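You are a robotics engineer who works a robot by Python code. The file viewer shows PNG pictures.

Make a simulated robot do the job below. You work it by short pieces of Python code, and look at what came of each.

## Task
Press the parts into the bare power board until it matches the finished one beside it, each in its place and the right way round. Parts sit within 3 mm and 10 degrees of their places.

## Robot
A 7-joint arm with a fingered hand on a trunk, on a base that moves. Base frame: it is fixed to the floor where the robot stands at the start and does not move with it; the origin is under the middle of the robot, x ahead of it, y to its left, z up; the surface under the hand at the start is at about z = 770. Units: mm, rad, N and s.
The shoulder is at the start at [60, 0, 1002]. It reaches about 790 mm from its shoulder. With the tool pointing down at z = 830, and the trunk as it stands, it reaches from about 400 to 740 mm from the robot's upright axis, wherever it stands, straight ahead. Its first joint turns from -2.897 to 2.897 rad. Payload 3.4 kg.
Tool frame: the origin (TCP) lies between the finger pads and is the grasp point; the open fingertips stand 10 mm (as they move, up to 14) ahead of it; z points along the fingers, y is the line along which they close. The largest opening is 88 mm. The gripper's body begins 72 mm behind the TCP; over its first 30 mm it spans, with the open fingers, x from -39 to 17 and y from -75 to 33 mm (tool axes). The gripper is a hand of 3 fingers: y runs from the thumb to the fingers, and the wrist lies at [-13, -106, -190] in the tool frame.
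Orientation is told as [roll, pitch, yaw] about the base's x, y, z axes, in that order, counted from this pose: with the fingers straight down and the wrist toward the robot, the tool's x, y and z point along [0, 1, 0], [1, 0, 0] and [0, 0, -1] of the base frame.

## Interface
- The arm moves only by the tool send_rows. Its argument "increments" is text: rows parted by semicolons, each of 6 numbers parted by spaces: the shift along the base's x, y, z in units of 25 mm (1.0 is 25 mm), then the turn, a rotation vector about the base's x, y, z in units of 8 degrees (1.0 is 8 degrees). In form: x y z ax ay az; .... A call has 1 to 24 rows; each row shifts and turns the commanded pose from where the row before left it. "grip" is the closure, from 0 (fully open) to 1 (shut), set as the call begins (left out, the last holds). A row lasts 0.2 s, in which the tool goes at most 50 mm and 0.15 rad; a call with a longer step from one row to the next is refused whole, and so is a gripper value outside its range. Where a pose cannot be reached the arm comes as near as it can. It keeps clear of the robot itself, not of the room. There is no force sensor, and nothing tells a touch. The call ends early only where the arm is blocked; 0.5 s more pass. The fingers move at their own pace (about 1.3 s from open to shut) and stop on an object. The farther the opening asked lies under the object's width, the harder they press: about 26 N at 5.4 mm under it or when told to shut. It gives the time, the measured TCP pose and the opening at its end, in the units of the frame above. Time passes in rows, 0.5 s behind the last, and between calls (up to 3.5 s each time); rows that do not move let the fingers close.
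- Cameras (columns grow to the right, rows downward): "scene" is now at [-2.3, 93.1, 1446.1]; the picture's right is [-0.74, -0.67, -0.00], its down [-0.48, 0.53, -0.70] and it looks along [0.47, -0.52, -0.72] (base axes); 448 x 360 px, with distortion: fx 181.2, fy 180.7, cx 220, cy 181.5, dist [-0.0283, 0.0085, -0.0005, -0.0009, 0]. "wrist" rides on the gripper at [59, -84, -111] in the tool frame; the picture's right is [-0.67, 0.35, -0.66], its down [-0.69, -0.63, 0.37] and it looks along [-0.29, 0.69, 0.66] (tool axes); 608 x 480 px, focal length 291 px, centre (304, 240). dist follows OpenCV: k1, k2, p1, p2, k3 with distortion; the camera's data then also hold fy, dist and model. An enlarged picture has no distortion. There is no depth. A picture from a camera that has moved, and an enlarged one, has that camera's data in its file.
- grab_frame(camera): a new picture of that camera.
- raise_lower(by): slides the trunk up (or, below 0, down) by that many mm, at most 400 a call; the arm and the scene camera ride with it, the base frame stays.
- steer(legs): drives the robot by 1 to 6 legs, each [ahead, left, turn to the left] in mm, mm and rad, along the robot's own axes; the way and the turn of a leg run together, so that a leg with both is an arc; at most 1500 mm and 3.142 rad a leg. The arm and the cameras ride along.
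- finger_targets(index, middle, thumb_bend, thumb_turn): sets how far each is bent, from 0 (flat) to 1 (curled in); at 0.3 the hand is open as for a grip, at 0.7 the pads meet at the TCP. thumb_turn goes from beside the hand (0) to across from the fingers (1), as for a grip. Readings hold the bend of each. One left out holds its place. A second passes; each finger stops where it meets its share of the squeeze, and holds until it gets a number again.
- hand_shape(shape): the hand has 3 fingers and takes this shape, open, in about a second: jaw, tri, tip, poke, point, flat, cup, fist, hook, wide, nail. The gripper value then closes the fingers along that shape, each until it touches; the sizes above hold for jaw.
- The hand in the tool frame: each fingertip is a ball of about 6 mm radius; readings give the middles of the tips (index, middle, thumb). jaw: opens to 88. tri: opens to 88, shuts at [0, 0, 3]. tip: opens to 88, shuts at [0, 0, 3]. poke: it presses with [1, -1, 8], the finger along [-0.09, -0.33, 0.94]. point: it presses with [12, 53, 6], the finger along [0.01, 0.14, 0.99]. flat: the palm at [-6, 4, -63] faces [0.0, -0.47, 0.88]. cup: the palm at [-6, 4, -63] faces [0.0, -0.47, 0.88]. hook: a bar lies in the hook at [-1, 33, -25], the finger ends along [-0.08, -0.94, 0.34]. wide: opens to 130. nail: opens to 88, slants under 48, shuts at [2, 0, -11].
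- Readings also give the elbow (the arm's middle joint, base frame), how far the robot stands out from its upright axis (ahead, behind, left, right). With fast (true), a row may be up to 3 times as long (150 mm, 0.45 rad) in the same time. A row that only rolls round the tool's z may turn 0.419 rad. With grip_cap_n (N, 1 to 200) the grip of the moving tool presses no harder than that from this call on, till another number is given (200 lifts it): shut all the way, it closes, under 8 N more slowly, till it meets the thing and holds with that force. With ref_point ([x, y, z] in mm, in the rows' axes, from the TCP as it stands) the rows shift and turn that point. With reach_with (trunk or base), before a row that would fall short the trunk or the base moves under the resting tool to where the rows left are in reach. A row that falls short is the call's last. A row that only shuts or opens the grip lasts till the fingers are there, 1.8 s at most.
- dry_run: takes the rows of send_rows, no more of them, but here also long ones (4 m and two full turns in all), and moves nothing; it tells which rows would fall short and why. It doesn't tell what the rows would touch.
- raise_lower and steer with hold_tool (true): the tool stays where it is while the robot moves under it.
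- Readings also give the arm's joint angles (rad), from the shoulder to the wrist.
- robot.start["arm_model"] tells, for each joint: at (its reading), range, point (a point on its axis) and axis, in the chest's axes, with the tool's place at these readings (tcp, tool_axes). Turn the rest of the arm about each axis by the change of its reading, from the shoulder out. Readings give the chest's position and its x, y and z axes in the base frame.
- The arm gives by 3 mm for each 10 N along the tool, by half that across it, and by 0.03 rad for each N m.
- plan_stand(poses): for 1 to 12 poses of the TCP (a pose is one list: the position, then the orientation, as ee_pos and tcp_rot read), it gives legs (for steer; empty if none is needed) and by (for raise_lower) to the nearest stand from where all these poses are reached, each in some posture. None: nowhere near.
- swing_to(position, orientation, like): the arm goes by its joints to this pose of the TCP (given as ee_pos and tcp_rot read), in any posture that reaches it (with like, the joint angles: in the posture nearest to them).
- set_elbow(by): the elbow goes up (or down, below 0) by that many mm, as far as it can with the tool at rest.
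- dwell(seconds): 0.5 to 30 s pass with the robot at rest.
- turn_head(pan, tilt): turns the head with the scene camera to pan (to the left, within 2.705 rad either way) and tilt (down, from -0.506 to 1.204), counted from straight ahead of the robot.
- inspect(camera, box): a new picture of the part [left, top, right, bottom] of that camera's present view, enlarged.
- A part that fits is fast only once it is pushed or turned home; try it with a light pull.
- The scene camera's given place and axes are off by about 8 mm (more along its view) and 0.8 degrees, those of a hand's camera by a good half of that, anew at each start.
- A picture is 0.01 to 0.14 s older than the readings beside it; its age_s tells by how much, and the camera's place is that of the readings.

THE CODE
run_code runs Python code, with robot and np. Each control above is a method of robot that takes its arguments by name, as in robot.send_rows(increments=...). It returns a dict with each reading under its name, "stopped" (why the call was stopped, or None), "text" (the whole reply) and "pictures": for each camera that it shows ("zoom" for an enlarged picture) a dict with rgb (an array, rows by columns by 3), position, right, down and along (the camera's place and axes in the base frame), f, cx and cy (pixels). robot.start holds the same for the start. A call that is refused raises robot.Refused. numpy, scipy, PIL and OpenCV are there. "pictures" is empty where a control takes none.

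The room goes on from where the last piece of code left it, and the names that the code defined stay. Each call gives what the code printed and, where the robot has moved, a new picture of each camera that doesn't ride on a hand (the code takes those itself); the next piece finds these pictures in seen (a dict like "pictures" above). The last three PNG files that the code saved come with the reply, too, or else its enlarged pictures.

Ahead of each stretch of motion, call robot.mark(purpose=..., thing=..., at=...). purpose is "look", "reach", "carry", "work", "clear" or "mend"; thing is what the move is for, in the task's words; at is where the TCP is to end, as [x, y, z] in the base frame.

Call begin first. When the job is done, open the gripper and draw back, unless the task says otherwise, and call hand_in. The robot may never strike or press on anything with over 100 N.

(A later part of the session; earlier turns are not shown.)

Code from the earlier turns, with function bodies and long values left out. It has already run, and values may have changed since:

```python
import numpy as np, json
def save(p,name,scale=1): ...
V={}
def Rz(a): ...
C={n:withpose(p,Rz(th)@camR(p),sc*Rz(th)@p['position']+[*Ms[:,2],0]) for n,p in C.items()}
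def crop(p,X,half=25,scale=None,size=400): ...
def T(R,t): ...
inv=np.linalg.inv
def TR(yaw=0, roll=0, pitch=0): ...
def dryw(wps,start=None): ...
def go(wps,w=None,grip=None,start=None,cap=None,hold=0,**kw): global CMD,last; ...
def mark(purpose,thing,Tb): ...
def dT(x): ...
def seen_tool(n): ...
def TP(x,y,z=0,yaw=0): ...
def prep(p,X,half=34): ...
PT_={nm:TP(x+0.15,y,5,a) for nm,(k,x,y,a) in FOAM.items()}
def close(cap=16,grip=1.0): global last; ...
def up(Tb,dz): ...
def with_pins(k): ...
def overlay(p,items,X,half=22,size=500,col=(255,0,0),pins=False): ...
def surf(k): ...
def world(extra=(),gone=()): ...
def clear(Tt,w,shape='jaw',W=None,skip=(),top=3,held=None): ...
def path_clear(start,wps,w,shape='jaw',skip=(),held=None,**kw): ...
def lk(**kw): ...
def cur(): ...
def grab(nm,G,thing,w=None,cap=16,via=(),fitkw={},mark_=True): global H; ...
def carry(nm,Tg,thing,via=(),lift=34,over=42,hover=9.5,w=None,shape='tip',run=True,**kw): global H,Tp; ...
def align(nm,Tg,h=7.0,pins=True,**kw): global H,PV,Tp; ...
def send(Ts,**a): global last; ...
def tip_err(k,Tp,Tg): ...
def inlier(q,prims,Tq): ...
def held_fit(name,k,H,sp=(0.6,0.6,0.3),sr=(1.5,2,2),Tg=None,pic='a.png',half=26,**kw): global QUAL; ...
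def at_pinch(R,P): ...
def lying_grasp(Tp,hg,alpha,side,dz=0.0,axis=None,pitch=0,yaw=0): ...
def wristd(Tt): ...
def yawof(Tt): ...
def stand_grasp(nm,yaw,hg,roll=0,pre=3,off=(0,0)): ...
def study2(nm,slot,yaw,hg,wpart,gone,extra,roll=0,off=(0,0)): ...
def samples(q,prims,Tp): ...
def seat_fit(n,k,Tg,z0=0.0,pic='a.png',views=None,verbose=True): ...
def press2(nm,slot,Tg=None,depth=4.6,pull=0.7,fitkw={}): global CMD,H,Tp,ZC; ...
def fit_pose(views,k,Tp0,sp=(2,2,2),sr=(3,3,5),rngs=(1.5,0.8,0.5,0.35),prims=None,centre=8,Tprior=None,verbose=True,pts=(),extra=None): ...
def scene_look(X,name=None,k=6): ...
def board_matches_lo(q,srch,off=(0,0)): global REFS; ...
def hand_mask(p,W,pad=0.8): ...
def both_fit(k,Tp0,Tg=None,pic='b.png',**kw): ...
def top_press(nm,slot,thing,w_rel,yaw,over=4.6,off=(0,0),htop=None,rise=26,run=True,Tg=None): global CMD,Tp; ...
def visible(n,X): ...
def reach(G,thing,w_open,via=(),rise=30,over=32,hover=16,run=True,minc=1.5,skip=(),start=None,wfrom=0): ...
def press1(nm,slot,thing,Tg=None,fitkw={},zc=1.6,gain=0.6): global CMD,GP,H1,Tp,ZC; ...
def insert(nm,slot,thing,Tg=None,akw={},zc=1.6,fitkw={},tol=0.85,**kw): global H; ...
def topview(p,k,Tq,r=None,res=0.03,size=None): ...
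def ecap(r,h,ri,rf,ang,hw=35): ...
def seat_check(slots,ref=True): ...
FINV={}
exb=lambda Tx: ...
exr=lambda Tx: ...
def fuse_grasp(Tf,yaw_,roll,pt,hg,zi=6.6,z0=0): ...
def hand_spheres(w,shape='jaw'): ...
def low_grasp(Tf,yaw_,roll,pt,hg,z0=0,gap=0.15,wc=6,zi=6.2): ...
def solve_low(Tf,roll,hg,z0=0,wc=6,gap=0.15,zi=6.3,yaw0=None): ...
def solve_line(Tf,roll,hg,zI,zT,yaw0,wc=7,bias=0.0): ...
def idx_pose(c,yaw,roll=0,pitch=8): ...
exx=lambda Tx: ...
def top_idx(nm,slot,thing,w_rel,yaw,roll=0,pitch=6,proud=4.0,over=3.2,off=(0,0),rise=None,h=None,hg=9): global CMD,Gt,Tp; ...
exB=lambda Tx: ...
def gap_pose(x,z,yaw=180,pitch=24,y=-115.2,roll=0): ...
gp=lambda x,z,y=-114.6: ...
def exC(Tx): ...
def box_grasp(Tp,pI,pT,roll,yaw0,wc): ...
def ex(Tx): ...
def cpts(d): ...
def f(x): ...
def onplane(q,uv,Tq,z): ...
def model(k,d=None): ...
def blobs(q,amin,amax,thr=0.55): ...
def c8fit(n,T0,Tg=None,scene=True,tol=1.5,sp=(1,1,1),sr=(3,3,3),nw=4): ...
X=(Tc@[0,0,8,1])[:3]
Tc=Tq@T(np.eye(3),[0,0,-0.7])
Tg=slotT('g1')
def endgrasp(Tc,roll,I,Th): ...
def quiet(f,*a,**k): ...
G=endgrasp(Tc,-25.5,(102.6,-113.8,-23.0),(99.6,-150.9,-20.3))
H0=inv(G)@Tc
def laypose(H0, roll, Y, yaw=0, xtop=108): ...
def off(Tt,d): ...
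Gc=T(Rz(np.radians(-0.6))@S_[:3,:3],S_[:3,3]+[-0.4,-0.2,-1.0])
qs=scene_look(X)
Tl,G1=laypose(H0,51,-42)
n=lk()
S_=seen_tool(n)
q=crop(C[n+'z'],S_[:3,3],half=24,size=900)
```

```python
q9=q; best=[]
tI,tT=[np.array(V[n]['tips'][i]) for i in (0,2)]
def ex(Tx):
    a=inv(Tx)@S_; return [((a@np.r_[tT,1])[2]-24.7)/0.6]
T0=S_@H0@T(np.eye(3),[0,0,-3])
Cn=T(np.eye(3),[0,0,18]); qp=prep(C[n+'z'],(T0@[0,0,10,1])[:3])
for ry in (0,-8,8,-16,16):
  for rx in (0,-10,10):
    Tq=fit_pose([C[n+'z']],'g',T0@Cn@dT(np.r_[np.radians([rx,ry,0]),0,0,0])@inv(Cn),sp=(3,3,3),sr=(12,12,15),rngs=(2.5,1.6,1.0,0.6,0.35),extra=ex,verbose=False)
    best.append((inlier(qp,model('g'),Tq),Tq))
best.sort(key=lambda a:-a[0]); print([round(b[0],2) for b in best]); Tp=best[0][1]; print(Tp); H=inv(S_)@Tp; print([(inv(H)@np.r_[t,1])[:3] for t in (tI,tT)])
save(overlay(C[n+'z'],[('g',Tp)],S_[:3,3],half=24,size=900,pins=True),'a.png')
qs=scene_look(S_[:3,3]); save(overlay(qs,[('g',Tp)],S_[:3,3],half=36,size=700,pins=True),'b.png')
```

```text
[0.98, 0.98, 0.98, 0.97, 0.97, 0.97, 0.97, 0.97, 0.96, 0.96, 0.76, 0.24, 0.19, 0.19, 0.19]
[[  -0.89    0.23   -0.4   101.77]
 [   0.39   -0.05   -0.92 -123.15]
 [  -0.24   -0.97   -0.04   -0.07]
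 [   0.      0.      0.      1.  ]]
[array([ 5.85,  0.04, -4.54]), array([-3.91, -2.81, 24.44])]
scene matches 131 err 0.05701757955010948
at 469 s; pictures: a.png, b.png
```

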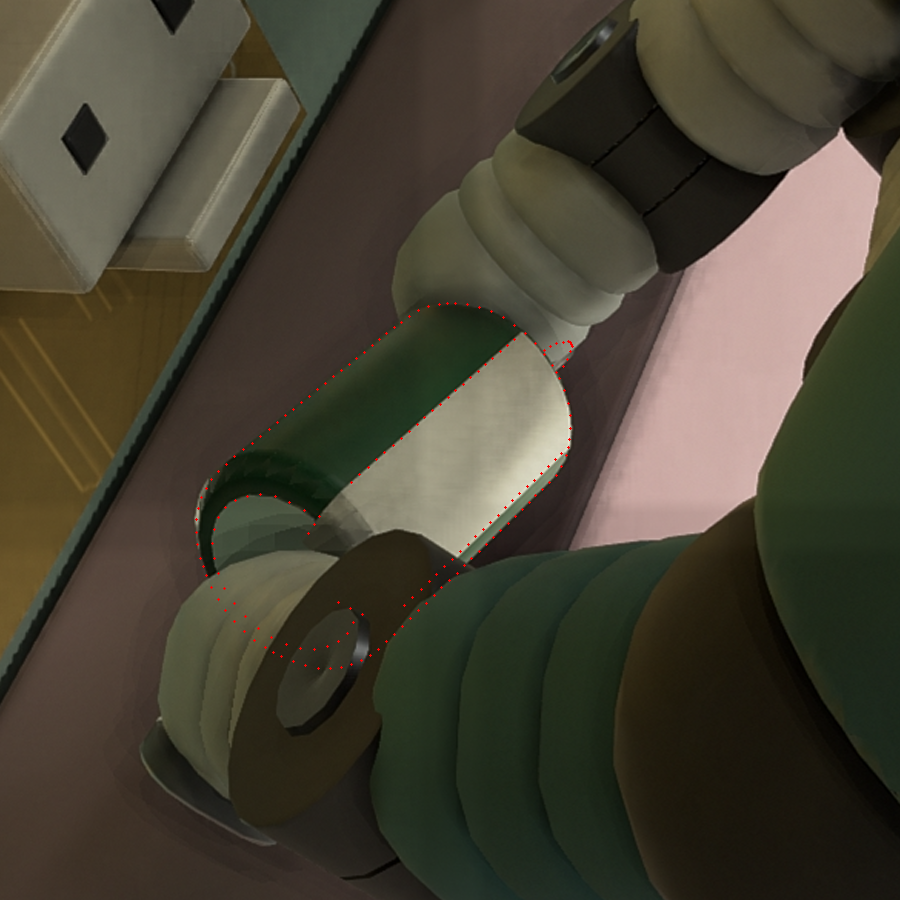

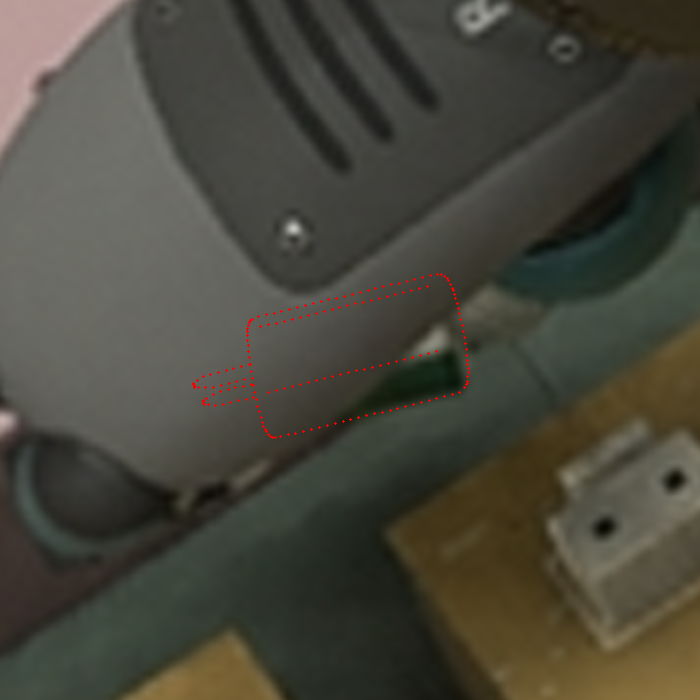

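```python
PT_['gC']=Tp.copy(); W=world()
for yaw in (0,20):
 for Y in (-10,-42):
  for roll in (40,45,50):
    Tl,G1=laypose(H,roll,Y,yaw=yaw); sa=np.degrees(np.arccos(-Tl[2,1])); print(yaw,Y,roll,'stripe angle %.0f'%sa,'pitch %.0f'%np.degrees(np.arcsin(-G1[2,1])),yawof(G1),wristd(G1),clear(G1,18,'tip',skip=('gC',),top=4),clear(G1,32,'tip',skip=('gC',),top=1))
    if Y==-42:
        G2=lying_grasp(Tl,15,57,'up',dz=1.2); P=Tg@inv(Tl)@G2
        print('     regrip',yawof(G2),wristd(G2),clear(G2,22,'tip',skip=('gC',),top=3),'place',yawof(P),wristd(P),clear(up(P,3.5),19,'tip',skip=('gC',),top=3))
```

```text
0 -10 40 stripe angle 56 pitch -16 12 435 [(0.2, 'foam', 'tdist'), (14.0, 'board', 'tprox'), (18.3, 'relay', 'tMCP'), (27.3, 'conn8', 'thenar')] [(5.9, 'foam', 'tdist')]
0 -10 45 stripe angle 61 pitch -17 10 444 [(-0.0, 'foam', 'tdist'), (12.6, 'board', 'tprox'), (16.3, 'relay', 'tMCP'), (20.3, 'F_hs1', 'wrist')] [(5.8, 'foam', 'tdist')]
0 -10 50 stripe angle 67 pitch -18 8 454 [(-0.2, 'foam', 'tdist'), (0.8, 'F_hs1', 'wrist'), (8.0, 'F_conn2', 'flange'), (8.9, 'F_x1', 'wrist')] [(0.8, 'F_hs1', 'wrist')]
0 -42 40 stripe angle 56 pitch -16 12 440 [(0.2, 'foam', 'tdist'), (14.0, 'board', 'tprox'), (21.6, 'conn8', 'tMCP'), (25.2, 'relay', 'tprox')] [(5.9, 'foam', 'tdist')]
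     regrip -90 423 [(-0.5, 'foam', 'nail'), (9.0, 'conn8', 'mcurl'), (10.1, 'relay', 'mcurl')] place -124 553 [(9.2, 'conn8', 'tIP'), (9.7, 'board', 'nail'), (11.6, 'gA', 'itip')]
0 -42 45 stripe angle 61 pitch -17 10 449 [(-0.0, 'foam', 'tdist'), (12.6, 'board', 'tprox'), (15.0, 'F_hs1', 'wrist'), (19.1, 'conn8', 'tMCP')] [(5.8, 'foam', 'tdist')]
     regrip -90 423 [(-0.5, 'foam', 'nail'), (9.0, 'conn8', 'mcurl'), (10.1, 'relay', 'mcurl')] place -119 551 [(9.7, 'board', 'nail'), (10.5, 'conn8', 'tIP'), (13.2, 'gA', 'itip')]
0 -42 50 stripe angle 67 pitch -18 8 459 [(-2.9, 'F_hs1', 'wrist'), (-0.2, 'foam', 'tdist'), (8.3, 'F_hs2', 'wrist'), (10.5, 'F_trafo', 'wrist')] [(-2.9, 'F_hs1', 'wrist')]
     regrip -90 423 [(-0.5, 'foam', 'nail'), (9.0, 'conn8', 'mcurl'), (10.1, 'relay', 'mcurl')] place -113 549 [(9.7, 'board', 'nail'), (12.0, 'conn8', 'tIP'), (14.8, 'gA', 'itip')]
20 -10 40 stripe angle 56 pitch -16 32 494 [(-1.3, 'foam', 'tdist'), (19.2, 'board', 'tprox'), (28.8, 'relay', 'tprox'), (29.4, 'bench', 'nail')] [(3.2, 'foam', 'tdist')]
20 -10 45 stripe angle 61 pitch -17 30 505 [(-1.5, 'foam', 'tdist'), (18.2, 'board', 'tprox'), (28.9, 'relay', 'tprox'), (29.2, 'bench', 'nail')] [(3.3, 'foam', 'tdist')]
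20 -10 50 stripe angle 67 pitch -18 28 516 [(-1.6, 'foam', 'tdist'), (12.1, 'F_ntc', 'wrist'), (17.3, 'board', 'tprox'), (19.1, 'F_hs1', 'wrist')] [(3.4, 'foam', 'tdist')]
20 -42 40 stripe angle 56 pitch -16 32 499 [(-1.3, 'foam', 'tdist'), (19.2, 'board', 'tprox'), (29.4, 'bench', 'nail'), (30.0, 'conn8', 'tprox')] [(3.2, 'foam', 'tdist')]
     regrip -70 379 [(-0.4, 'foam', 'nail'), (8.8, 'relay', 'thenar'), (10.8, 'trafo', 'flange')] place -124 553 [(9.2, 'conn8', 'tIP'), (9.7, 'board', 'nail'), (11.6, 'gA', 'itip')]
20 -42 45 stripe angle 61 pitch -17 30 511 [(-1.5, 'foam', 'tdist'), (18.2, 'board', 'tprox'), (29.2, 'bench', 'nail'), (29.8, 'conn8', 'tprox')] [(3.3, 'foam', 'tdist')]
     regrip -70 379 [(-0.4, 'foam', 'nail'), (8.8, 'relay', 'thenar'), (10.8, 'trafo', 'flange')] place -119 551 [(9.7, 'board', 'nail'), (10.5, 'conn8', 'tIP'), (13.2, 'gA', 'itip')]
20 -42 50 stripe angle 67 pitch -18 28 522 [(-1.6, 'foam', 'tdist'), (12.3, 'F_relay', 'wrist'), (16.3, 'F_ntc', 'wrist'), (17.3, 'board', 'tprox')] [(3.4, 'foam', 'tdist')]
     regrip -70 379 [(-0.4, 'foam', 'nail'), (8.8, 'relay', 'thenar'), (10.8, 'trafo', 'flange')] place -113 549 [(9.7, 'board', 'nail'), (12.0, 'conn8', 'tIP'), (14.8, 'gA', 'itip')]
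at 469 s; pictures: none, as the robot has not moved
```

```python
Tl,G1=laypose(H,43,-35,xtop=107.2); S_=seen_tool(cur())
wps=[off(S_,(-3,3,30)),up(G1,32),up(G1,7)]
pc=path_clear(S_,wps,18,'tip',skip=('gC',),held=('g',H),blend=16,vmax=30,wmax=0.11); dr=dryw(wps+[G1],start=S_); print(pc,dr,clear(G1,18,'tip',skip=('gC',),top=3))
if pc[0][0]>1.2 and 'every row' in dr:
    mark('carry','green capacitor',G1); go(wps,start=S_,blend=16,vmax=30,wmax=0.11); n=lk()
    Tp,H2=held_fit(n,'g',H,sp=(1,1,1),sr=(3,3,4)); print(Tp); Tb,Hb=both_fit('g',Tp); print(Tb)
```

```text
[(3.7, 'foam', 'held'), (10.8, 'fin', 'tIP'), (13.0, 'board', 'imid'), (18.1, 'F_conn2', 'tprox')] every row is in reach [(0.8, 'foam', 'tdist'), (12.6, 'board', 'tprox'), (19.5, 'conn8', 'tMCP')]
t 473.2 stopped None | B [116.1  -39.71  21.77] rpy [ 45.6  -16.59  10.55] w 17.6 tips [[0.7, 15.1, 4.6], [-7.3, -3.4, -44.2], [0.7, -15.5, 2.0]] q [1.274, 1.833, 1.173, 1.646, -0.396, 0.227, -0.747] trunk 1078.5
p170 n 115 0 16 [] err 0.14 sd [0.03 0.02 0.03] tool [117.64 -39.37  21.55] [ 45.62 -16.65  10.58] -read [ 1.54  0.34 -0.22] [ 0.03 -0.06  0.03]
g pos [127.15 -35.95  18.16] rpy [-91.09 -58.92  91.38] inl ['115/117'] med 0.03 sd [0.78 0.35 0.64] [0.21 0.47 0.57]
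  quality 0.97 in-hand change [-0.13 -0.03  0.25] [ 0.39 -0.69  0.37]
[[ -0.01  -0.    -1.   127.15]
 [  0.52   0.86  -0.01 -35.95]
 [  0.86  -0.52  -0.01  18.16]
 [  0.     0.     0.     1.  ]]
scene matches 130 err 0.050263153921391954
g pos [127.15 -35.97  18.16] rpy [-91.19 -58.82  91.39] inl ['119/122', '92/109'] med 0.05 sd [0.52 0.33 0.6 ] [0.07 0.14 0.18]
[[ -0.01   0.    -1.   127.15]
 [  0.52   0.86  -0.01 -35.97]
 [  0.86  -0.52  -0.01  18.16]
 [  0.     0.     0.     1.  ]]
at 473 s; pictures: scene, a.png, b.png
```

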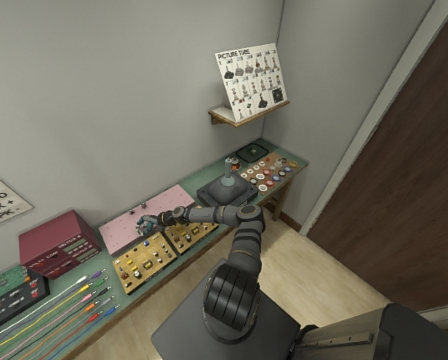

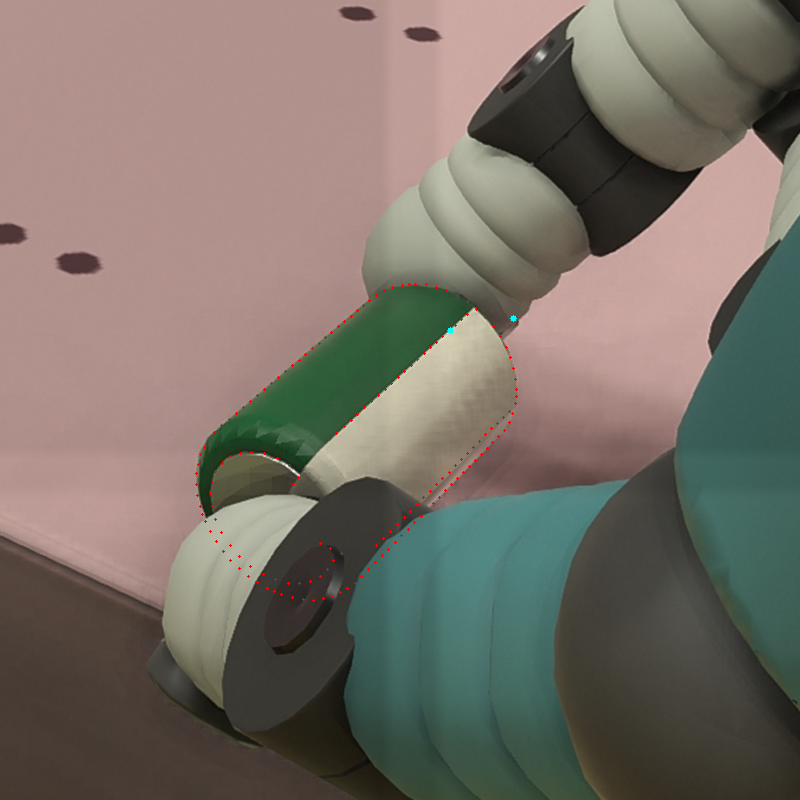

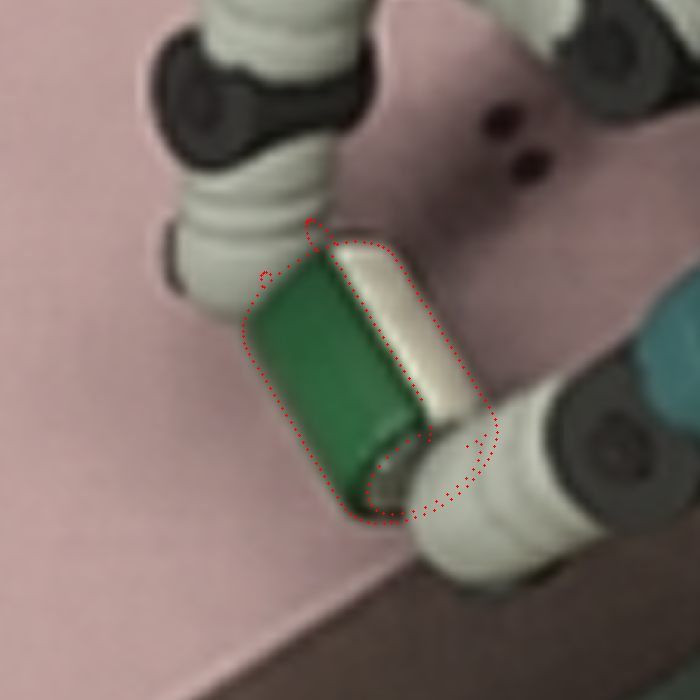

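```python
H=Hb; S_=seen_tool(cur()); G1=off(S_,(0,0,11.2-Tb[2,3]))
send([S_,up(G1,4),up(G1,1.5),up(G1,0.1),up(G1,-0.5)]); CMD=up(G1,-0.5); n=lk(k=2)
Tb,Hb=both_fit('g',seen_tool(n)@H); print(Tb)
```

```text
t 474.2 stopped None | B [115.7  -38.85  15.27] rpy [ 45.54 -16.76  10.67] w 17.6 tips [[0.7, 15.1, 4.6], [-7.3, -3.4, -44.2], [0.7, -15.5, 2.0]] q [1.274, 1.855, 1.171, 1.63, -0.403, 0.232, -0.763] trunk 1078.5
p171 n 116 0 15 [] err 0.08 sd [0.03 0.03 0.04] tool [116.97 -39.31  14.6 ] [ 45.57 -16.7   10.6 ] -read [ 1.27 -0.46 -0.67] [ 0.02  0.06 -0.05]
scene matches 139 err 0.05404282012339507
g pos [126.6  -35.86  11.29] rpy [-89.84 -59.67  90.41] inl ['114/126', '89/109'] med 0.05 sd [0.48 0.33 0.59] [0.07 0.14 0.18]
[[ -0.    -0.01  -1.   126.6 ]
 [  0.5    0.86  -0.01 -35.86]
 [  0.86  -0.5    0.    11.29]
 [  0.     0.     0.     1.  ]]
at 474 s; pictures: scene, b.png
```

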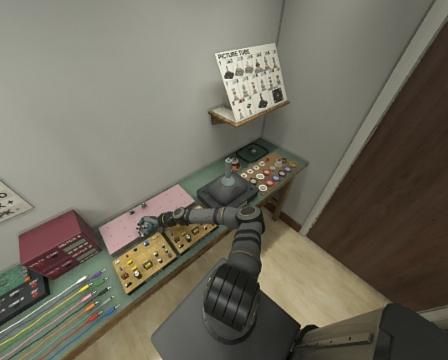

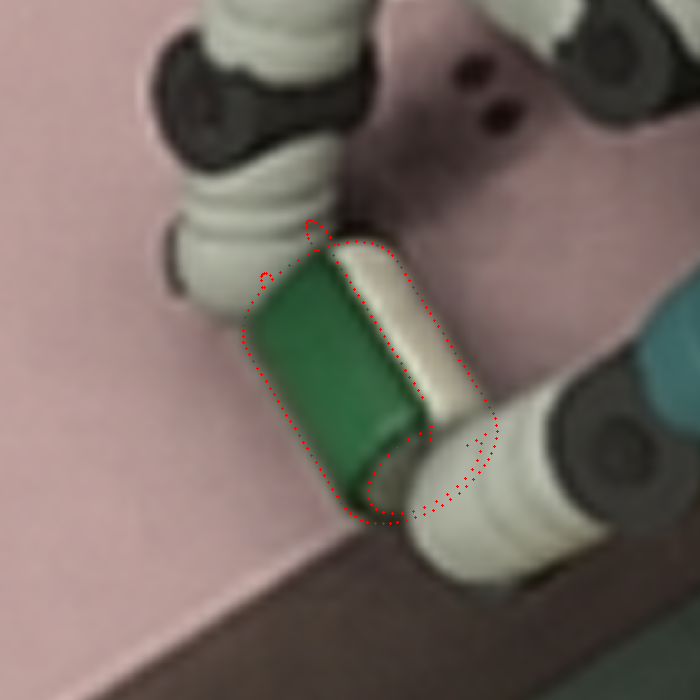

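```python
S_=seen_tool(cur()); mark('clear','green capacitor',up(S_,22))
send([CMD,S_,S_,S_],grip=1-28/88); n=lk(k=2)
Tb,_=both_fit('g',Tb,sp=(1.5,1.5,1.5),sr=(4,4,10),rngs=(1.5,0.8,0.4)); print(Tb); PT_['gC']=Tb.copy()
for dz,pitch in ((1.2,0),(1.0,4),(0.8,6)):
    G2=lying_grasp(Tb,15,57,'up',dz=dz,pitch=pitch); P=Tg@inv(Tb)@G2
    print('regrip',yawof(G2),wristd(G2),clear(G2,22,'tip',skip=('gC',),top=3),clear(G2,11,'tip',skip=('gC',),top=2),[(inv(Tb)@G2@np.r_[t,1])[:3] for t in ([0.6,10.7,3.3],[0.3,-10.9,2.4])],'place',yawof(P),wristd(P),clear(up(P,3.5),19,'tip',skip=('gC',),top=3))
```

```text
t 475.4 stopped None | B [115.7  -38.85  14.77] rpy [ 45.54 -16.64  10.67] w 26.5 tips [[0.2, 20.2, 4.8], [-7.1, -3.4, -42.3], [1.1, -19.8, 2.2]] q [1.274, 1.855, 1.171, 1.63, -0.403, 0.232, -0.763] trunk 1078.5
p172 n 114 0 15 [] err 0.07 sd [0.03 0.03 0.04] tool [116.92 -39.3   14.07] [ 45.57 -16.67  10.6 ] -read [ 1.22 -0.45 -0.7 ] [ 0.03 -0.02 -0.07]
scene matches 139 err 0.05485646249013016
g pos [126.56 -34.3   11.02] rpy [-88.12 -62.95  88.72] inl ['106/163', '67/169'] med 0.09 sd [0.58 0.35 4.15] [0.12 0.22 0.28]
[[  0.01  -0.01  -1.   126.56]
 [  0.45   0.89  -0.01 -34.3 ]
 [  0.89  -0.45   0.01  11.02]
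 [  0.     0.     0.     1.  ]]
regrip -90 424 [(-0.5, 'foam', 'nail'), (8.9, 'relay', 'mcurl'), (9.3, 'conn8', 'mcurl')] [(-0.5, 'foam', 'nail'), (8.9, 'relay', 'mcurl')] [array([ -4.38, -10.9 ,  14.4 ]), array([ 5.64,  8.24, 15.33])] place -117 548 [(9.7, 'board', 'nail'), (11.0, 'conn8', 'tIP'), (13.7, 'gA', 'itip')]
regrip -86 412 [(0.1, 'foam', 'itip'), (8.5, 'conn8', 'mcurl'), (8.8, 'relay', 'mcurl')] [(-0.1, 'foam', 'nail'), (8.5, 'conn8', 'mcurl')] [array([ -4.91, -10.55,  13.71]), array([ 5.76,  8.12, 15.91])] place -119 542 [(10.8, 'board', 'nail'), (11.5, 'conn8', 'tIP'), (12.9, 'gA', 'itip')]
regrip -85 406 [(-0.5, 'foam', 'itip'), (8.1, 'conn8', 'mcurl'), (8.7, 'relay', 'mcurl')] [(-0.2, 'foam', 'itip'), (8.1, 'conn8', 'mcurl')] [array([ -5.26, -10.31,  13.36]), array([ 5.73,  8.09, 16.19])] place -120 538 [(11.0, 'board', 'itip'), (11.9, 'conn8', 'tIP'), (12.4, 'gA', 'itip')]
at 475 s; pictures: scene, b.png
```

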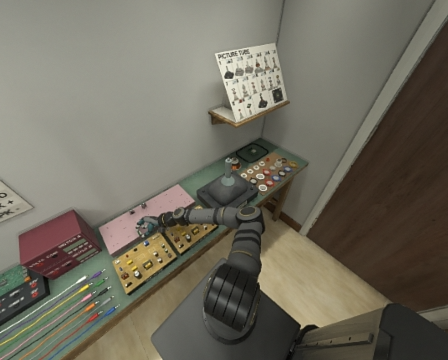

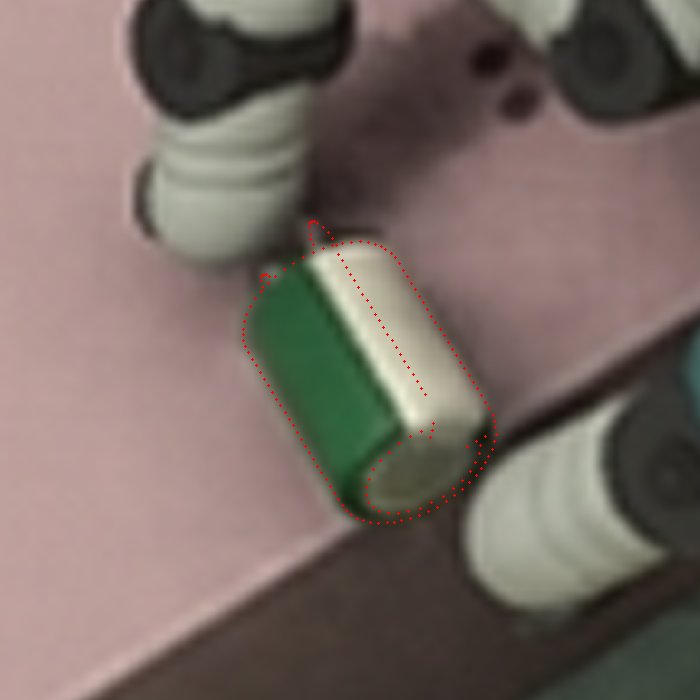

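```python
n=lk(k=2)
T1=Tb@TP(0,0,0,-17); print(-T1[:3,1])
if -T1[2,1]<0.5: T1=Tb@TP(0,0,0,17)
Tb,_=both_fit('g',T1,sp=(1.5,1.5,1.5),sr=(4,4,10),rngs=(1.5,0.8,0.4)); print(Tb,np.degrees(np.arccos(-Tb[2,1])))
save(overlay(C[n+'z'],[('g',Tb)],(Tb@[0,0,8,1])[:3],half=24,size=700,pins=True),'a.png')
```

```text
p173 n 114 0 15 [] err 0.07 sd [0.03 0.03 0.04] tool [116.92 -39.3   14.07] [ 45.57 -16.67  10.6 ] -read [ 1.22 -0.45 -0.7 ] [ 0.03 -0.02 -0.07]
[ 0.01 -0.98  0.17]
scene matches 137 err 0.0610803836358701
g pos [126.71 -34.25  10.94] rpy [-89.19 -44.15  89.55] inl ['153/159', '112/166'] med 0.08 sd [0.53 0.27 0.63] [0.04 0.16 0.18]
[[  0.01  -0.01  -1.   126.71]
 [  0.72   0.7   -0.   -34.25]
 [  0.7   -0.72   0.01  10.94]
 [  0.     0.     0.     1.  ]] 44.15554708801314
at 475 s; pictures: b.png, a.png
```

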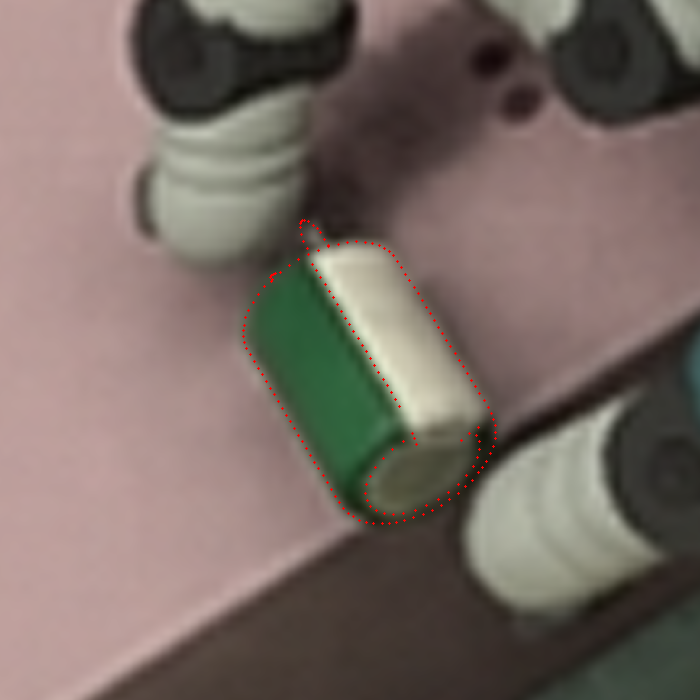

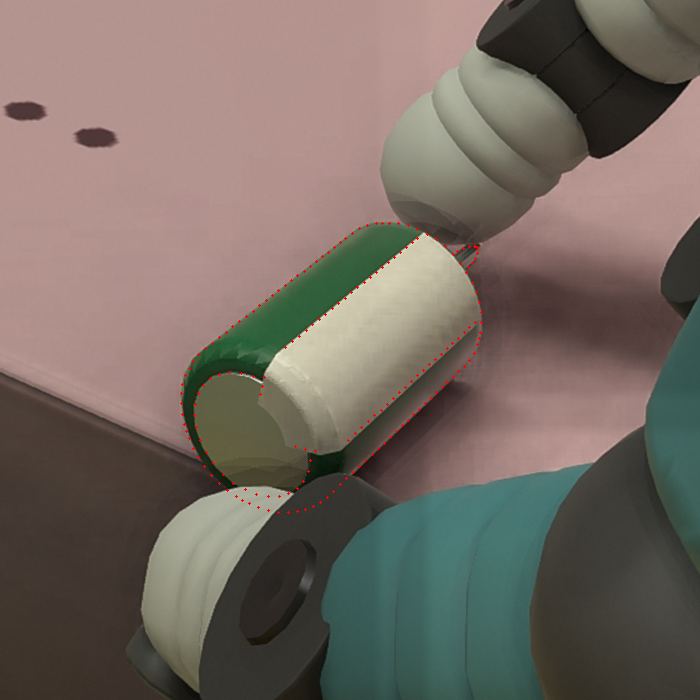

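```python
Tb[2,3]=11.2; PT_['gC']=Tb.copy(); S_=seen_tool(cur())
for al,dz,pitch in ((57,1.3,2),(57,1.1,3),(52,1.3,3)):
    G2=lying_grasp(Tb,14.5,al,'up',dz=dz,pitch=pitch); P=Tg@inv(Tb)@G2
    print('regrip',yawof(G2),wristd(G2),clear(G2,23,'tip',skip=('gC',),top=3),clear(G2,11,'tip',skip=('gC',),top=2),[(G2@np.r_[t,1])[:3] for t in ([0.6,10.7,3.3],[0.3,-10.9,2.4])],'place',yawof(P),wristd(P),clear(up(P,3.5),18,'tip',skip=('gC',),top=3),clear(up(P,0),11,'tip',skip=('gC',),top=3))
G2=off(lying_grasp(Tb,14.5,57,'up',dz=1.2,pitch=2.5),(0,-1.2,0)); P=Tg@inv(Tb)@G2
wps=[off(S_,(-1,-3,20)),T(TR(-35,45,-5),[112,-36,42]),off(G2,(-6,0,24)),off(G2,(-3,0,11))]
print(path_clear(S_,wps,27,'tip',blend=10,vmax=30,wmax=0.13),dryw(wps+[G2,up(G2,30),T(TR(-112,10,0),[70,-60,70]),up(P,35),up(P,-2)],start=S_))
```

```text
regrip -88 419 [(0.1, 'foam', 'nail'), (9.4, 'conn8', 'mcurl'), (9.5, 'relay', 'mcurl')] [(0.0, 'foam', 'nail'), (9.4, 'conn8', 'mcurl')] [array([113.19, -45.95,  12.27]), array([111.59, -24.4 ,  12.91])] place -137 548 [(7.7, 'conn8', 'tIP'), (8.3, 'gA', 'itip'), (9.7, 'board', 'nail')] [(6.1, 'board', 'nail'), (6.4, 'conn8', 'tIP'), (9.4, 'gA', 'itip')]
regrip -87 416 [(0.1, 'foam', 'nail'), (9.1, 'conn8', 'mcurl'), (9.4, 'relay', 'mcurl')] [(-0.0, 'foam', 'nail'), (9.1, 'conn8', 'mcurl')] [array([113.36, -45.93,  11.95]), array([111.45, -24.41,  12.81])] place -137 546 [(7.9, 'gA', 'itip'), (8.0, 'conn8', 'tIP'), (10.0, 'board', 'nail')] [(6.3, 'board', 'nail'), (6.7, 'conn8', 'tIP'), (9.1, 'gA', 'itip')]
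regrip -88 416 [(0.1, 'foam', 'nail'), (12.4, 'relay', 'mcurl'), (12.6, 'conn8', 'mcurl')] [(-0.1, 'foam', 'nail'), (12.4, 'relay', 'mcurl')] [array([113.31, -45.93,  12.06]), array([111.48, -24.41,  13.07])] place -138 557 [(7.2, 'conn8', 'tIP'), (8.1, 'gA', 'itip'), (10.1, 'board', 'nail')] [(5.8, 'conn8', 'tIP'), (6.4, 'board', 'nail'), (9.2, 'gA', 'itip')]
[(1.8, 'gC', 'itip'), (5.7, 'foam', 'tdist'), (12.1, 'board', 'tprox'), (15.5, 'relay', 'mcurl')] every row is in reach
at 475 s; pictures: scene
```

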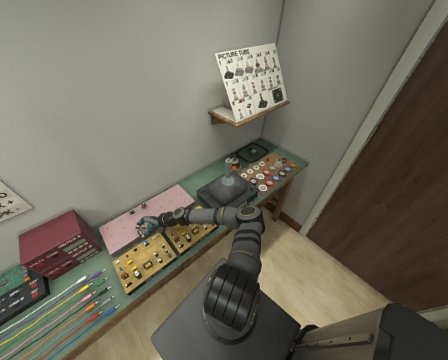

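```python
wps=[off(S_,(1,-2,20)),T(TR(-35,45,-5),[112,-36,42]),off(G2,(-6,0,24)),off(G2,(-3,0,11))]
pc=path_clear(S_,wps,27,'tip',blend=10,vmax=30,wmax=0.13); print(pc)
if pc[0][0]>1.5:
    mark('reach','green capacitor',G2); go(wps,start=S_,blend=10,vmax=30,wmax=0.13); n=lk()
    Tb,_=both_fit('g',Tb,sp=(1.5,1.5,0.5),sr=(2,2,6),rngs=(1.2,0.7,0.4)); print(Tb,np.degrees(np.arccos(-Tb[2,1])))
    save(overlay(C[n+'z'],[('g',Tb)],(Tb@[0,0,8,1])[:3],half=26,size=700,pins=True),'a.png')
```

```text
[(1.4, 'gC', 'tdist'), (5.4, 'foam', 'tdist'), (12.2, 'board', 'tprox'), (15.5, 'relay', 'mcurl')]
at 475 s; pictures: none, as the robot has not moved
```

```python
wps=[off(S_,(-0.4,-2,20)),T(TR(-35,45,-5),[112,-36,42]),off(G2,(-6,0,24)),off(G2,(-3,0,11))]
pc=path_clear(S_,wps,27,'tip',blend=10,vmax=30,wmax=0.13); print(pc)
if pc[0][0]>1.5:
    mark('reach','green capacitor',G2); go(wps,start=S_,blend=10,vmax=30,wmax=0.13); n=lk()
    Tb,_=both_fit('g',Tb,sp=(1.5,1.5,0.5),sr=(2,2,6),rngs=(1.2,0.7,0.4)); print(Tb,np.degrees(np.arccos(-Tb[2,1])))
    save(overlay(C[n+'z'],[('g',Tb)],(Tb@[0,0,8,1])[:3],half=26,size=700,pins=True),'a.png')
```

```text
[(1.7, 'gC', 'tdist'), (5.6, 'foam', 'tdist'), (12.1, 'board', 'tprox'), (15.5, 'relay', 'mcurl')]
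t 479.3 stopped None | B [107.37 -37.4   25.97] rpy [ 57.04   1.25 -87.6 ] w 27.0 tips [[0.2, 20.2, 4.8], [-8.2, -3.6, -40.5], [-1.0, -19.5, 1.9]] q [0.609, 1.778, 1.127, 1.805, 0.321, -1.836, 0.236] trunk 1080.8
p174 n 65 45 34 [] err 0.16 sd [0.03 0.01 0.03] tool [105.99 -36.86  25.7 ] [ 57.11   1.32 -87.56] -read [-1.38  0.53 -0.26] [ 0.07 -0.07  0.03]
scene matches 29 err 0.06526017514895747
g pos [126.69 -34.3   11.2 ] rpy [-89.48 -44.    89.34] inl ['115/123', '88/154'] med 0.07 sd [0.26 0.68 0.76] [0.17 0.05 0.11]
[[  0.01  -0.    -1.   126.69]
 [  0.72   0.69   0.01 -34.3 ]
 [  0.69  -0.72   0.01  11.2 ]
 [  0.     0.     0.     1.  ]] 43.99861182880992
at 479 s; pictures: scene, b.png, a.png
```

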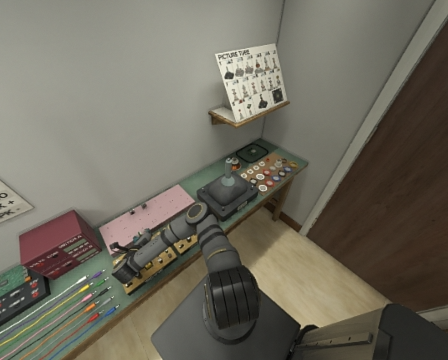

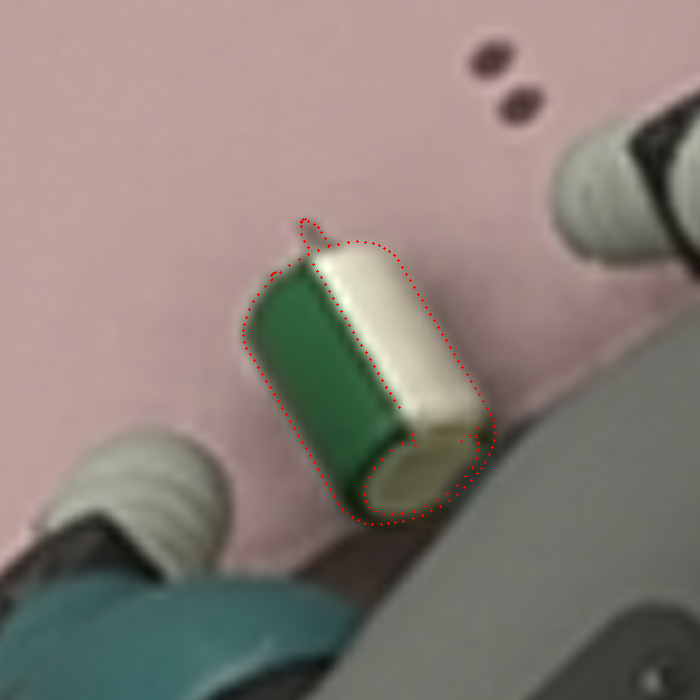

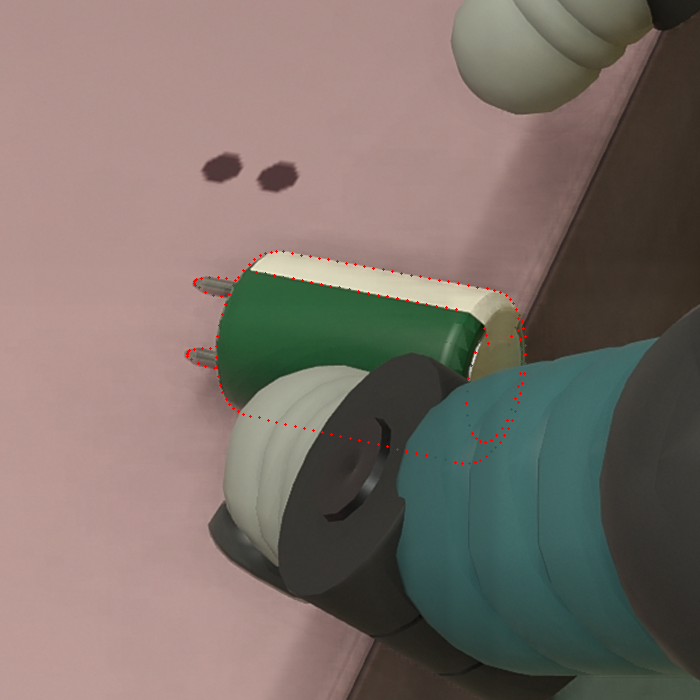

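```python
PT_['gC']=Tb.copy(); G2=off(lying_grasp(Tb,14.3,57,'up',dz=0.9,pitch=2.5),(0,-0.6,0))
Tp=grab('gC',G2,'green capacitor',cap=9,fitkw=dict(sp=(1,1,0.7),sr=(3,3,10),prims=with_pins('g')))
n=cur(); print([(inv(H)@np.r_[t,1])[:3] for t in V[n]['tips']],[(seen_tool(n)@np.r_[t,1])[:3] for t in V[n]['tips']],np.degrees(np.arccos(-Tp[2,1])))
```

```text
t 480.1 stopped None | B [108.67 -35.54  14.87] rpy [ 56.87   1.48 -88.23] w 27.5 tips [[0.2, 20.2, 4.8], [-8.2, -3.6, -40.5], [-1.0, -19.5, 1.9]] q [0.569, 1.761, 1.093, 1.758, 0.365, -1.805, 0.281] trunk 1081.1
t 481.4 stopped None | B [109.01 -35.8   14.47] rpy [ 56.87   1.48 -88.11] w 6.5 tips [[1.4, 10.7, 3.7], [-8.2, -3.6, -40.5], [-0.4, -12.4, 2.9]] q [0.569, 1.761, 1.093, 1.758, 0.367, -1.803, 0.281] trunk 1081.1
p175 n 58 51 31 [] err 0.17 sd [0.03 0.01 0.03] tool [109.26 -36.55  14.08] [ 56.77   1.58 -88.11] -read [ 0.25 -0.76 -0.38] [0.09 0.1  0.  ]
g pos [126.57 -35.14  11.7 ] rpy [-88.81 -38.56  88.68] inl ['74/146'] med 0.11 sd [0.38 0.97 3.25] [0.61 0.07 0.34]
  part in tool [ 7.49 -0.78 15.83] u [-0.53 -0.04 -0.84] y [-0.66 -0.6   0.45]
[array([-8.81, -8.34, 13.  ]), array([ 10.48, -13.26,  56.05]), array([ 8.89,  6.39, 15.64])] [array([113.47, -47.09,  12.93]), array([ 70.8 , -34.65,  29.51]), array([111.05, -24.04,  12.5 ])] 38.578322911062
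at 481 s; pictures: scene, b.png
```

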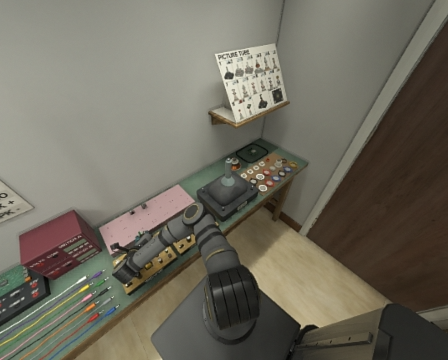

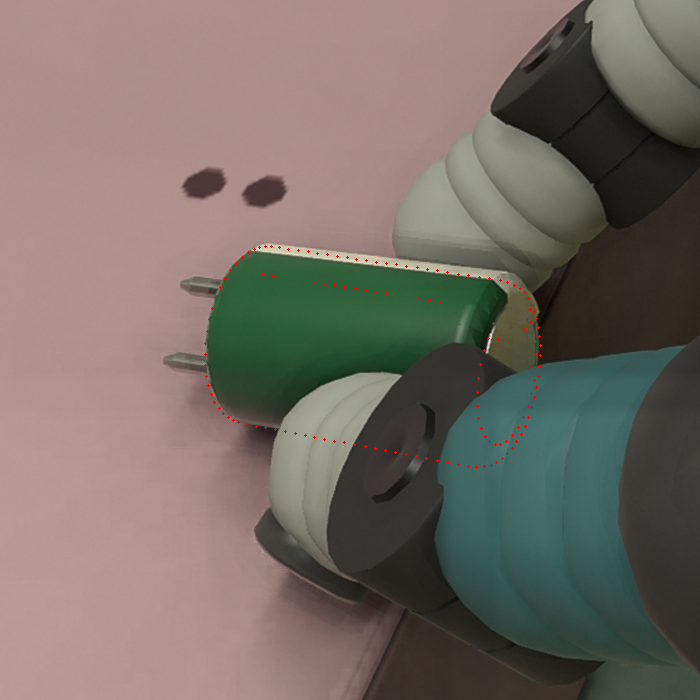

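```python
q=crop(C[n+'z'],(Tp@[0,0,8,1])[:3],24,size=700)
T1=Tp@TP(0,0,0,-18); print(-T1[:3,1])
pts=[(q,(0,-2.75,-6),(182,285),0.15),(q,(0,2.75,-6),(165,361),0.15)]
Tp=fit_pose([C[n+'z']],'g',T1,sp=(1,1,0.7),sr=(3,3,12),prims=with_pins('g'),pts=pts,rngs=(0.8,0.5,0.35),extra=lambda Tx:[(Tx[2,3]-11.2)/0.4])
Tp,H=both_fit('g',Tp,pts=pts); print(np.degrees(np.arccos(-Tp[2,1])),[(inv(H)@np.r_[t,1])[:3] for t in V[n]['tips']])
save(overlay(C[n+'z'],[('g',Tp)],(Tp@[0,0,8,1])[:3],half=20,size=800,pins=True),'a.png')
P=Tg@inv(H); print(yawof(P),wristd(P),clear(up(P,3.5),18,'tip',skip=('gC',),top=3))
```

```text
[ 0.   -0.83  0.55]
g pos [126.9  -35.31  11.63] rpy [-90.81 -59.21  93.42] inl ['130/150'] med 0.05 sd [0.26 0.61 1.36] [0.36 0.09 0.18]
scene matches 31 err 0.055870762569178375
g pos [126.93 -35.34  11.59] rpy [-90.82 -59.2   93.42] inl ['131/151', '71/149'] med 0.09 sd [0.22 0.52 0.97] [0.18 0.04 0.1 ]
59.198577875461574 [array([ -4.44, -10.28,  13.99]), array([17.47, -6.51, 55.9 ]), array([ 7.05,  9.81, 15.32])]
-122 557 [(9.2, 'conn8', 'tIP'), (9.6, 'board', 'nail'), (12.4, 'gA', 'itip')]
at 481 s; pictures: b.png, a.png
```

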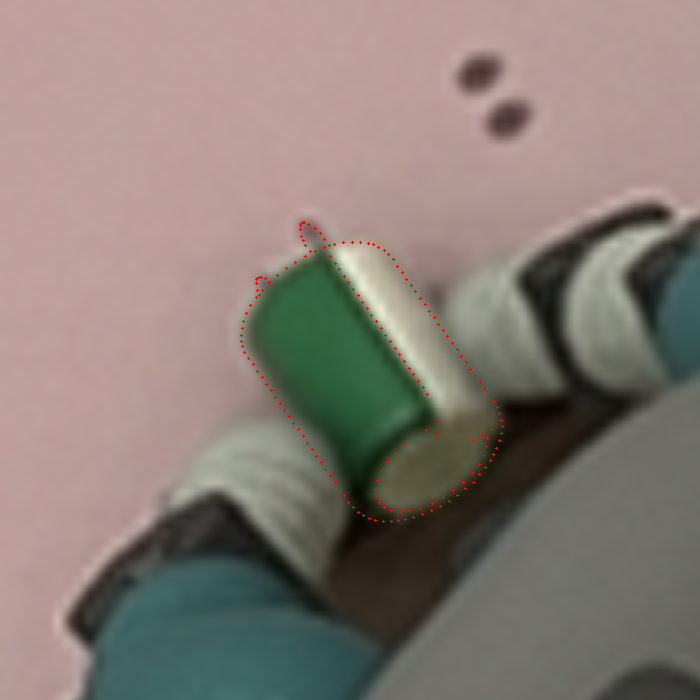

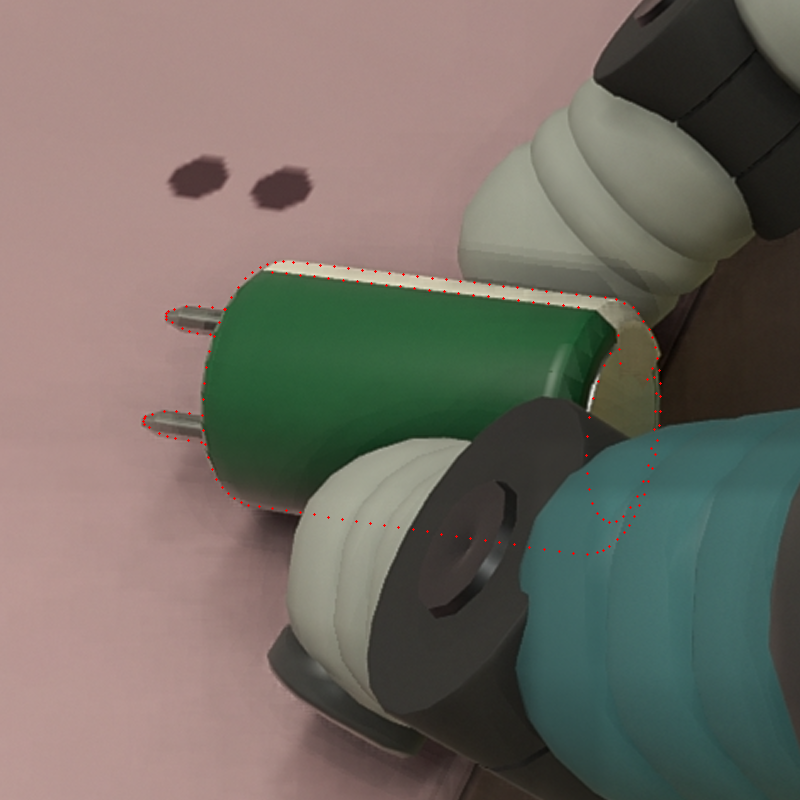

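```python
q=FINV['g1']; save(overlay(q,[('g',TP(0,-232,0,0)@Tg)],(Tg@[0,0,10,1])[:3]+[0,-232,0],half=26,size=500),'b.png')
PT_['gC']=Tp.copy()
H2=carry('gC',Tg,'green capacitor',via=[T(TR(-104,12,0),[72,-60,68])],lift=26,over=36,hover=10,w=14,prims=with_pins('g'),sp=(0.7,0.7,0.7),sr=(3,3,3))
```

```text
clear [(5.4, 'board', 'held'), (12.4, 'foam', 'held'), (13.5, 'gA', 'itip'), (14.5, 'conn8', 'tIP')]
every row is in reach
t 485.4 stopped None | B [ 25.57 -88.23  26.23] rpy [ -33.72   -0.9  -122.32] w 8.3 tips [[1.0, 9.5, 3.7], [-7.2, -2.7, -47.1], [-0.1, -10.7, 2.1]] q [0.284, 1.529, 0.867, 0.747, 2.204, -2.004, -0.766] trunk 1079.3
p176 n 153 25 0 [] err 0.10 sd [0.02 0.03 0.03] tool [ 25.02 -86.49  25.93] [ -33.8    -0.79 -122.32] -read [-0.55  1.74 -0.29] [ 0.14  0.01 -0.01]
g pos [ 22.18 -84.16   8.54] rpy [-0.53  1.42  0.17] inl ['129/141'] med 0.05 sd [0.33 0.9  1.16] [0.43 0.07 0.23]
  quality 0.91 in-hand change [-0.74  0.62  0.28] [-0.66  1.3   0.12]
  pin tips minus holes [[0.02, 1.78, 2.51], [0.04, 1.78, 2.56]]
at 485 s; pictures: scene, b.png, a.png
```

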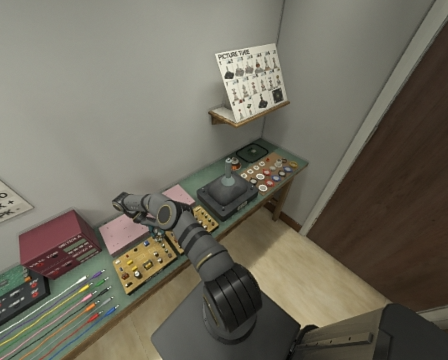

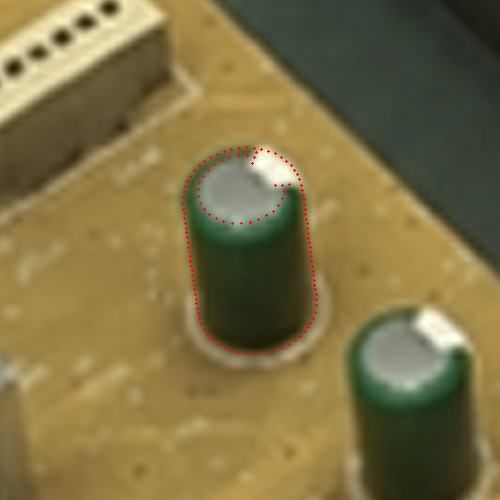

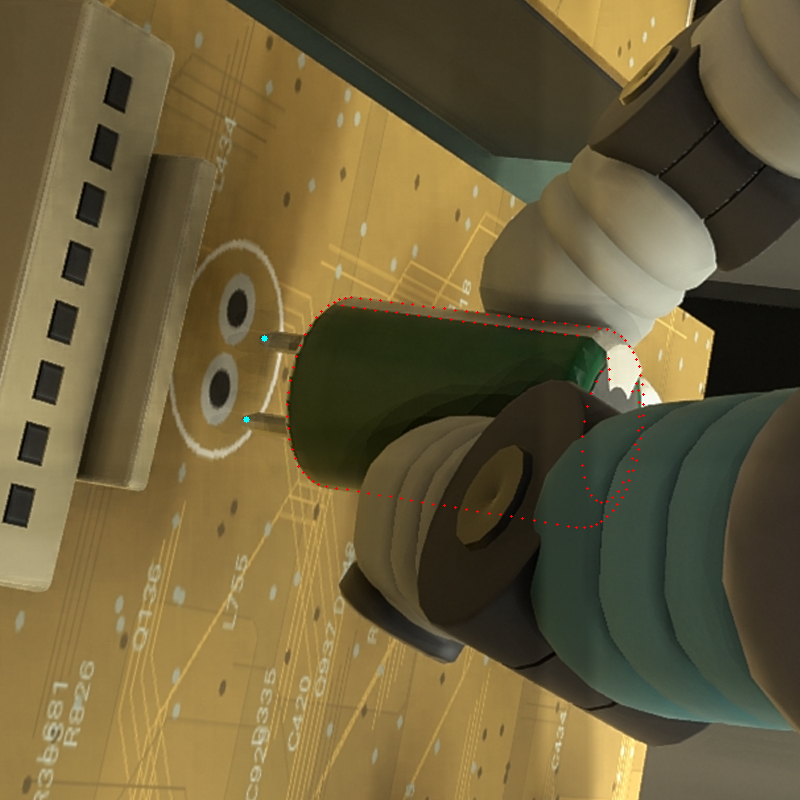

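```python
Tp,H2=both_fit('g',Tp,Tg=Tg)
```

```text
scene matches 127 err 0.055353116351556875
g pos [ 21.96 -84.18   8.43] rpy [-0.58  1.39 -0.09] inl ['128/140', '41/101'] med 0.07 sd [0.3  0.7  1.11] [0.19 0.05 0.1 ]
  pin tips minus holes [[-0.18, 1.76, 2.41], [-0.18, 1.76, 2.46]]
at 485 s; pictures: b.png
```

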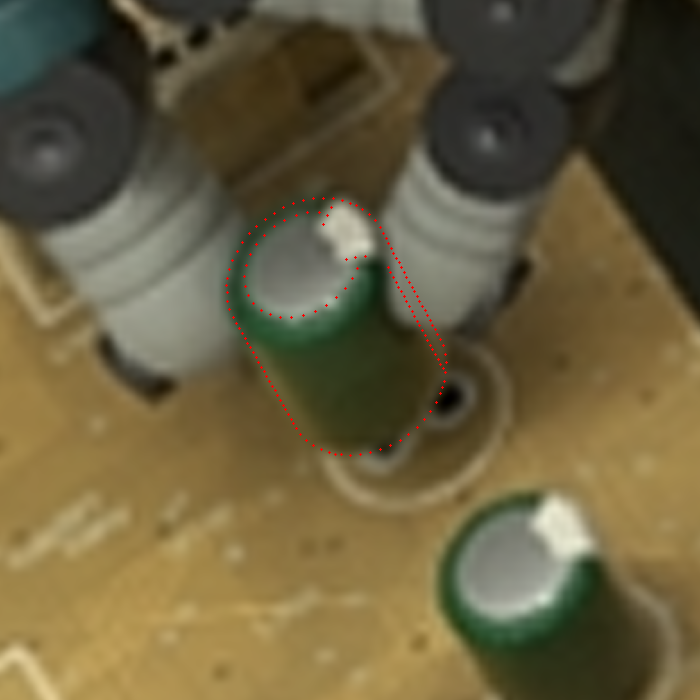

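```python
H=H2; H2=align('gC',Tg,h=7.2,prims=with_pins('g')); Tp,H2=both_fit('g',Tp,Tg=Tg); print(tip_err('g',Tp,Tg),inv(Tg)@Tp)
```

```text
t 486.4 stopped None | B [ 24.89 -88.41  24.43] rpy [ -32.57    0.36 -122.26] w 8.3 tips [[-0.1, 10.0, 2.5], [-6.9, -2.9, -46.2], [-0.3, -9.9, 1.9]] q [0.3, 1.491, 0.826, 0.81, 2.244, -1.948, -0.754] trunk 1082.1
p177 n 152 27 0 [] err 0.10 sd [0.02 0.03 0.03] tool [ 25.11 -88.5   24.73] [ -32.68    0.22 -122.28] -read [ 0.22 -0.09  0.3 ] [-0.06  0.16 -0.02]
g pos [ 22.15 -86.13   7.46] rpy [ 0.99  0.19 -0.31] inl ['104/139'] med 0.08 sd [0.35 0.49 0.56] [0.22 0.05 0.12]
  quality 0.71 in-hand change [-0.35 -0.02  0.29] [ 1.31  0.29 -0.27]
  pin tips minus holes [[0.15, -0.03, 1.51], [0.12, -0.03, 1.42]]
scene matches 127 err 0.05337663761596844
g pos [ 22.06 -86.01   7.42] rpy [ 2.17 -0.05 -1.66] inl ['126/139', '36/83'] med 0.06 sd [0.31 0.71 1.29] [0.21 0.06 0.11]
  pin tips minus holes [[0.15, 0.22, 1.53], [-0.01, 0.22, 1.32]]
0.26417219475809095 [[ 1.    0.03 -0.    0.06]
 [-0.03  1.   -0.04 -0.01]
 [ 0.    0.04  1.    7.42]
 [ 0.    0.    0.    1.  ]]
at 486 s; pictures: scene, a.png, b.png
```

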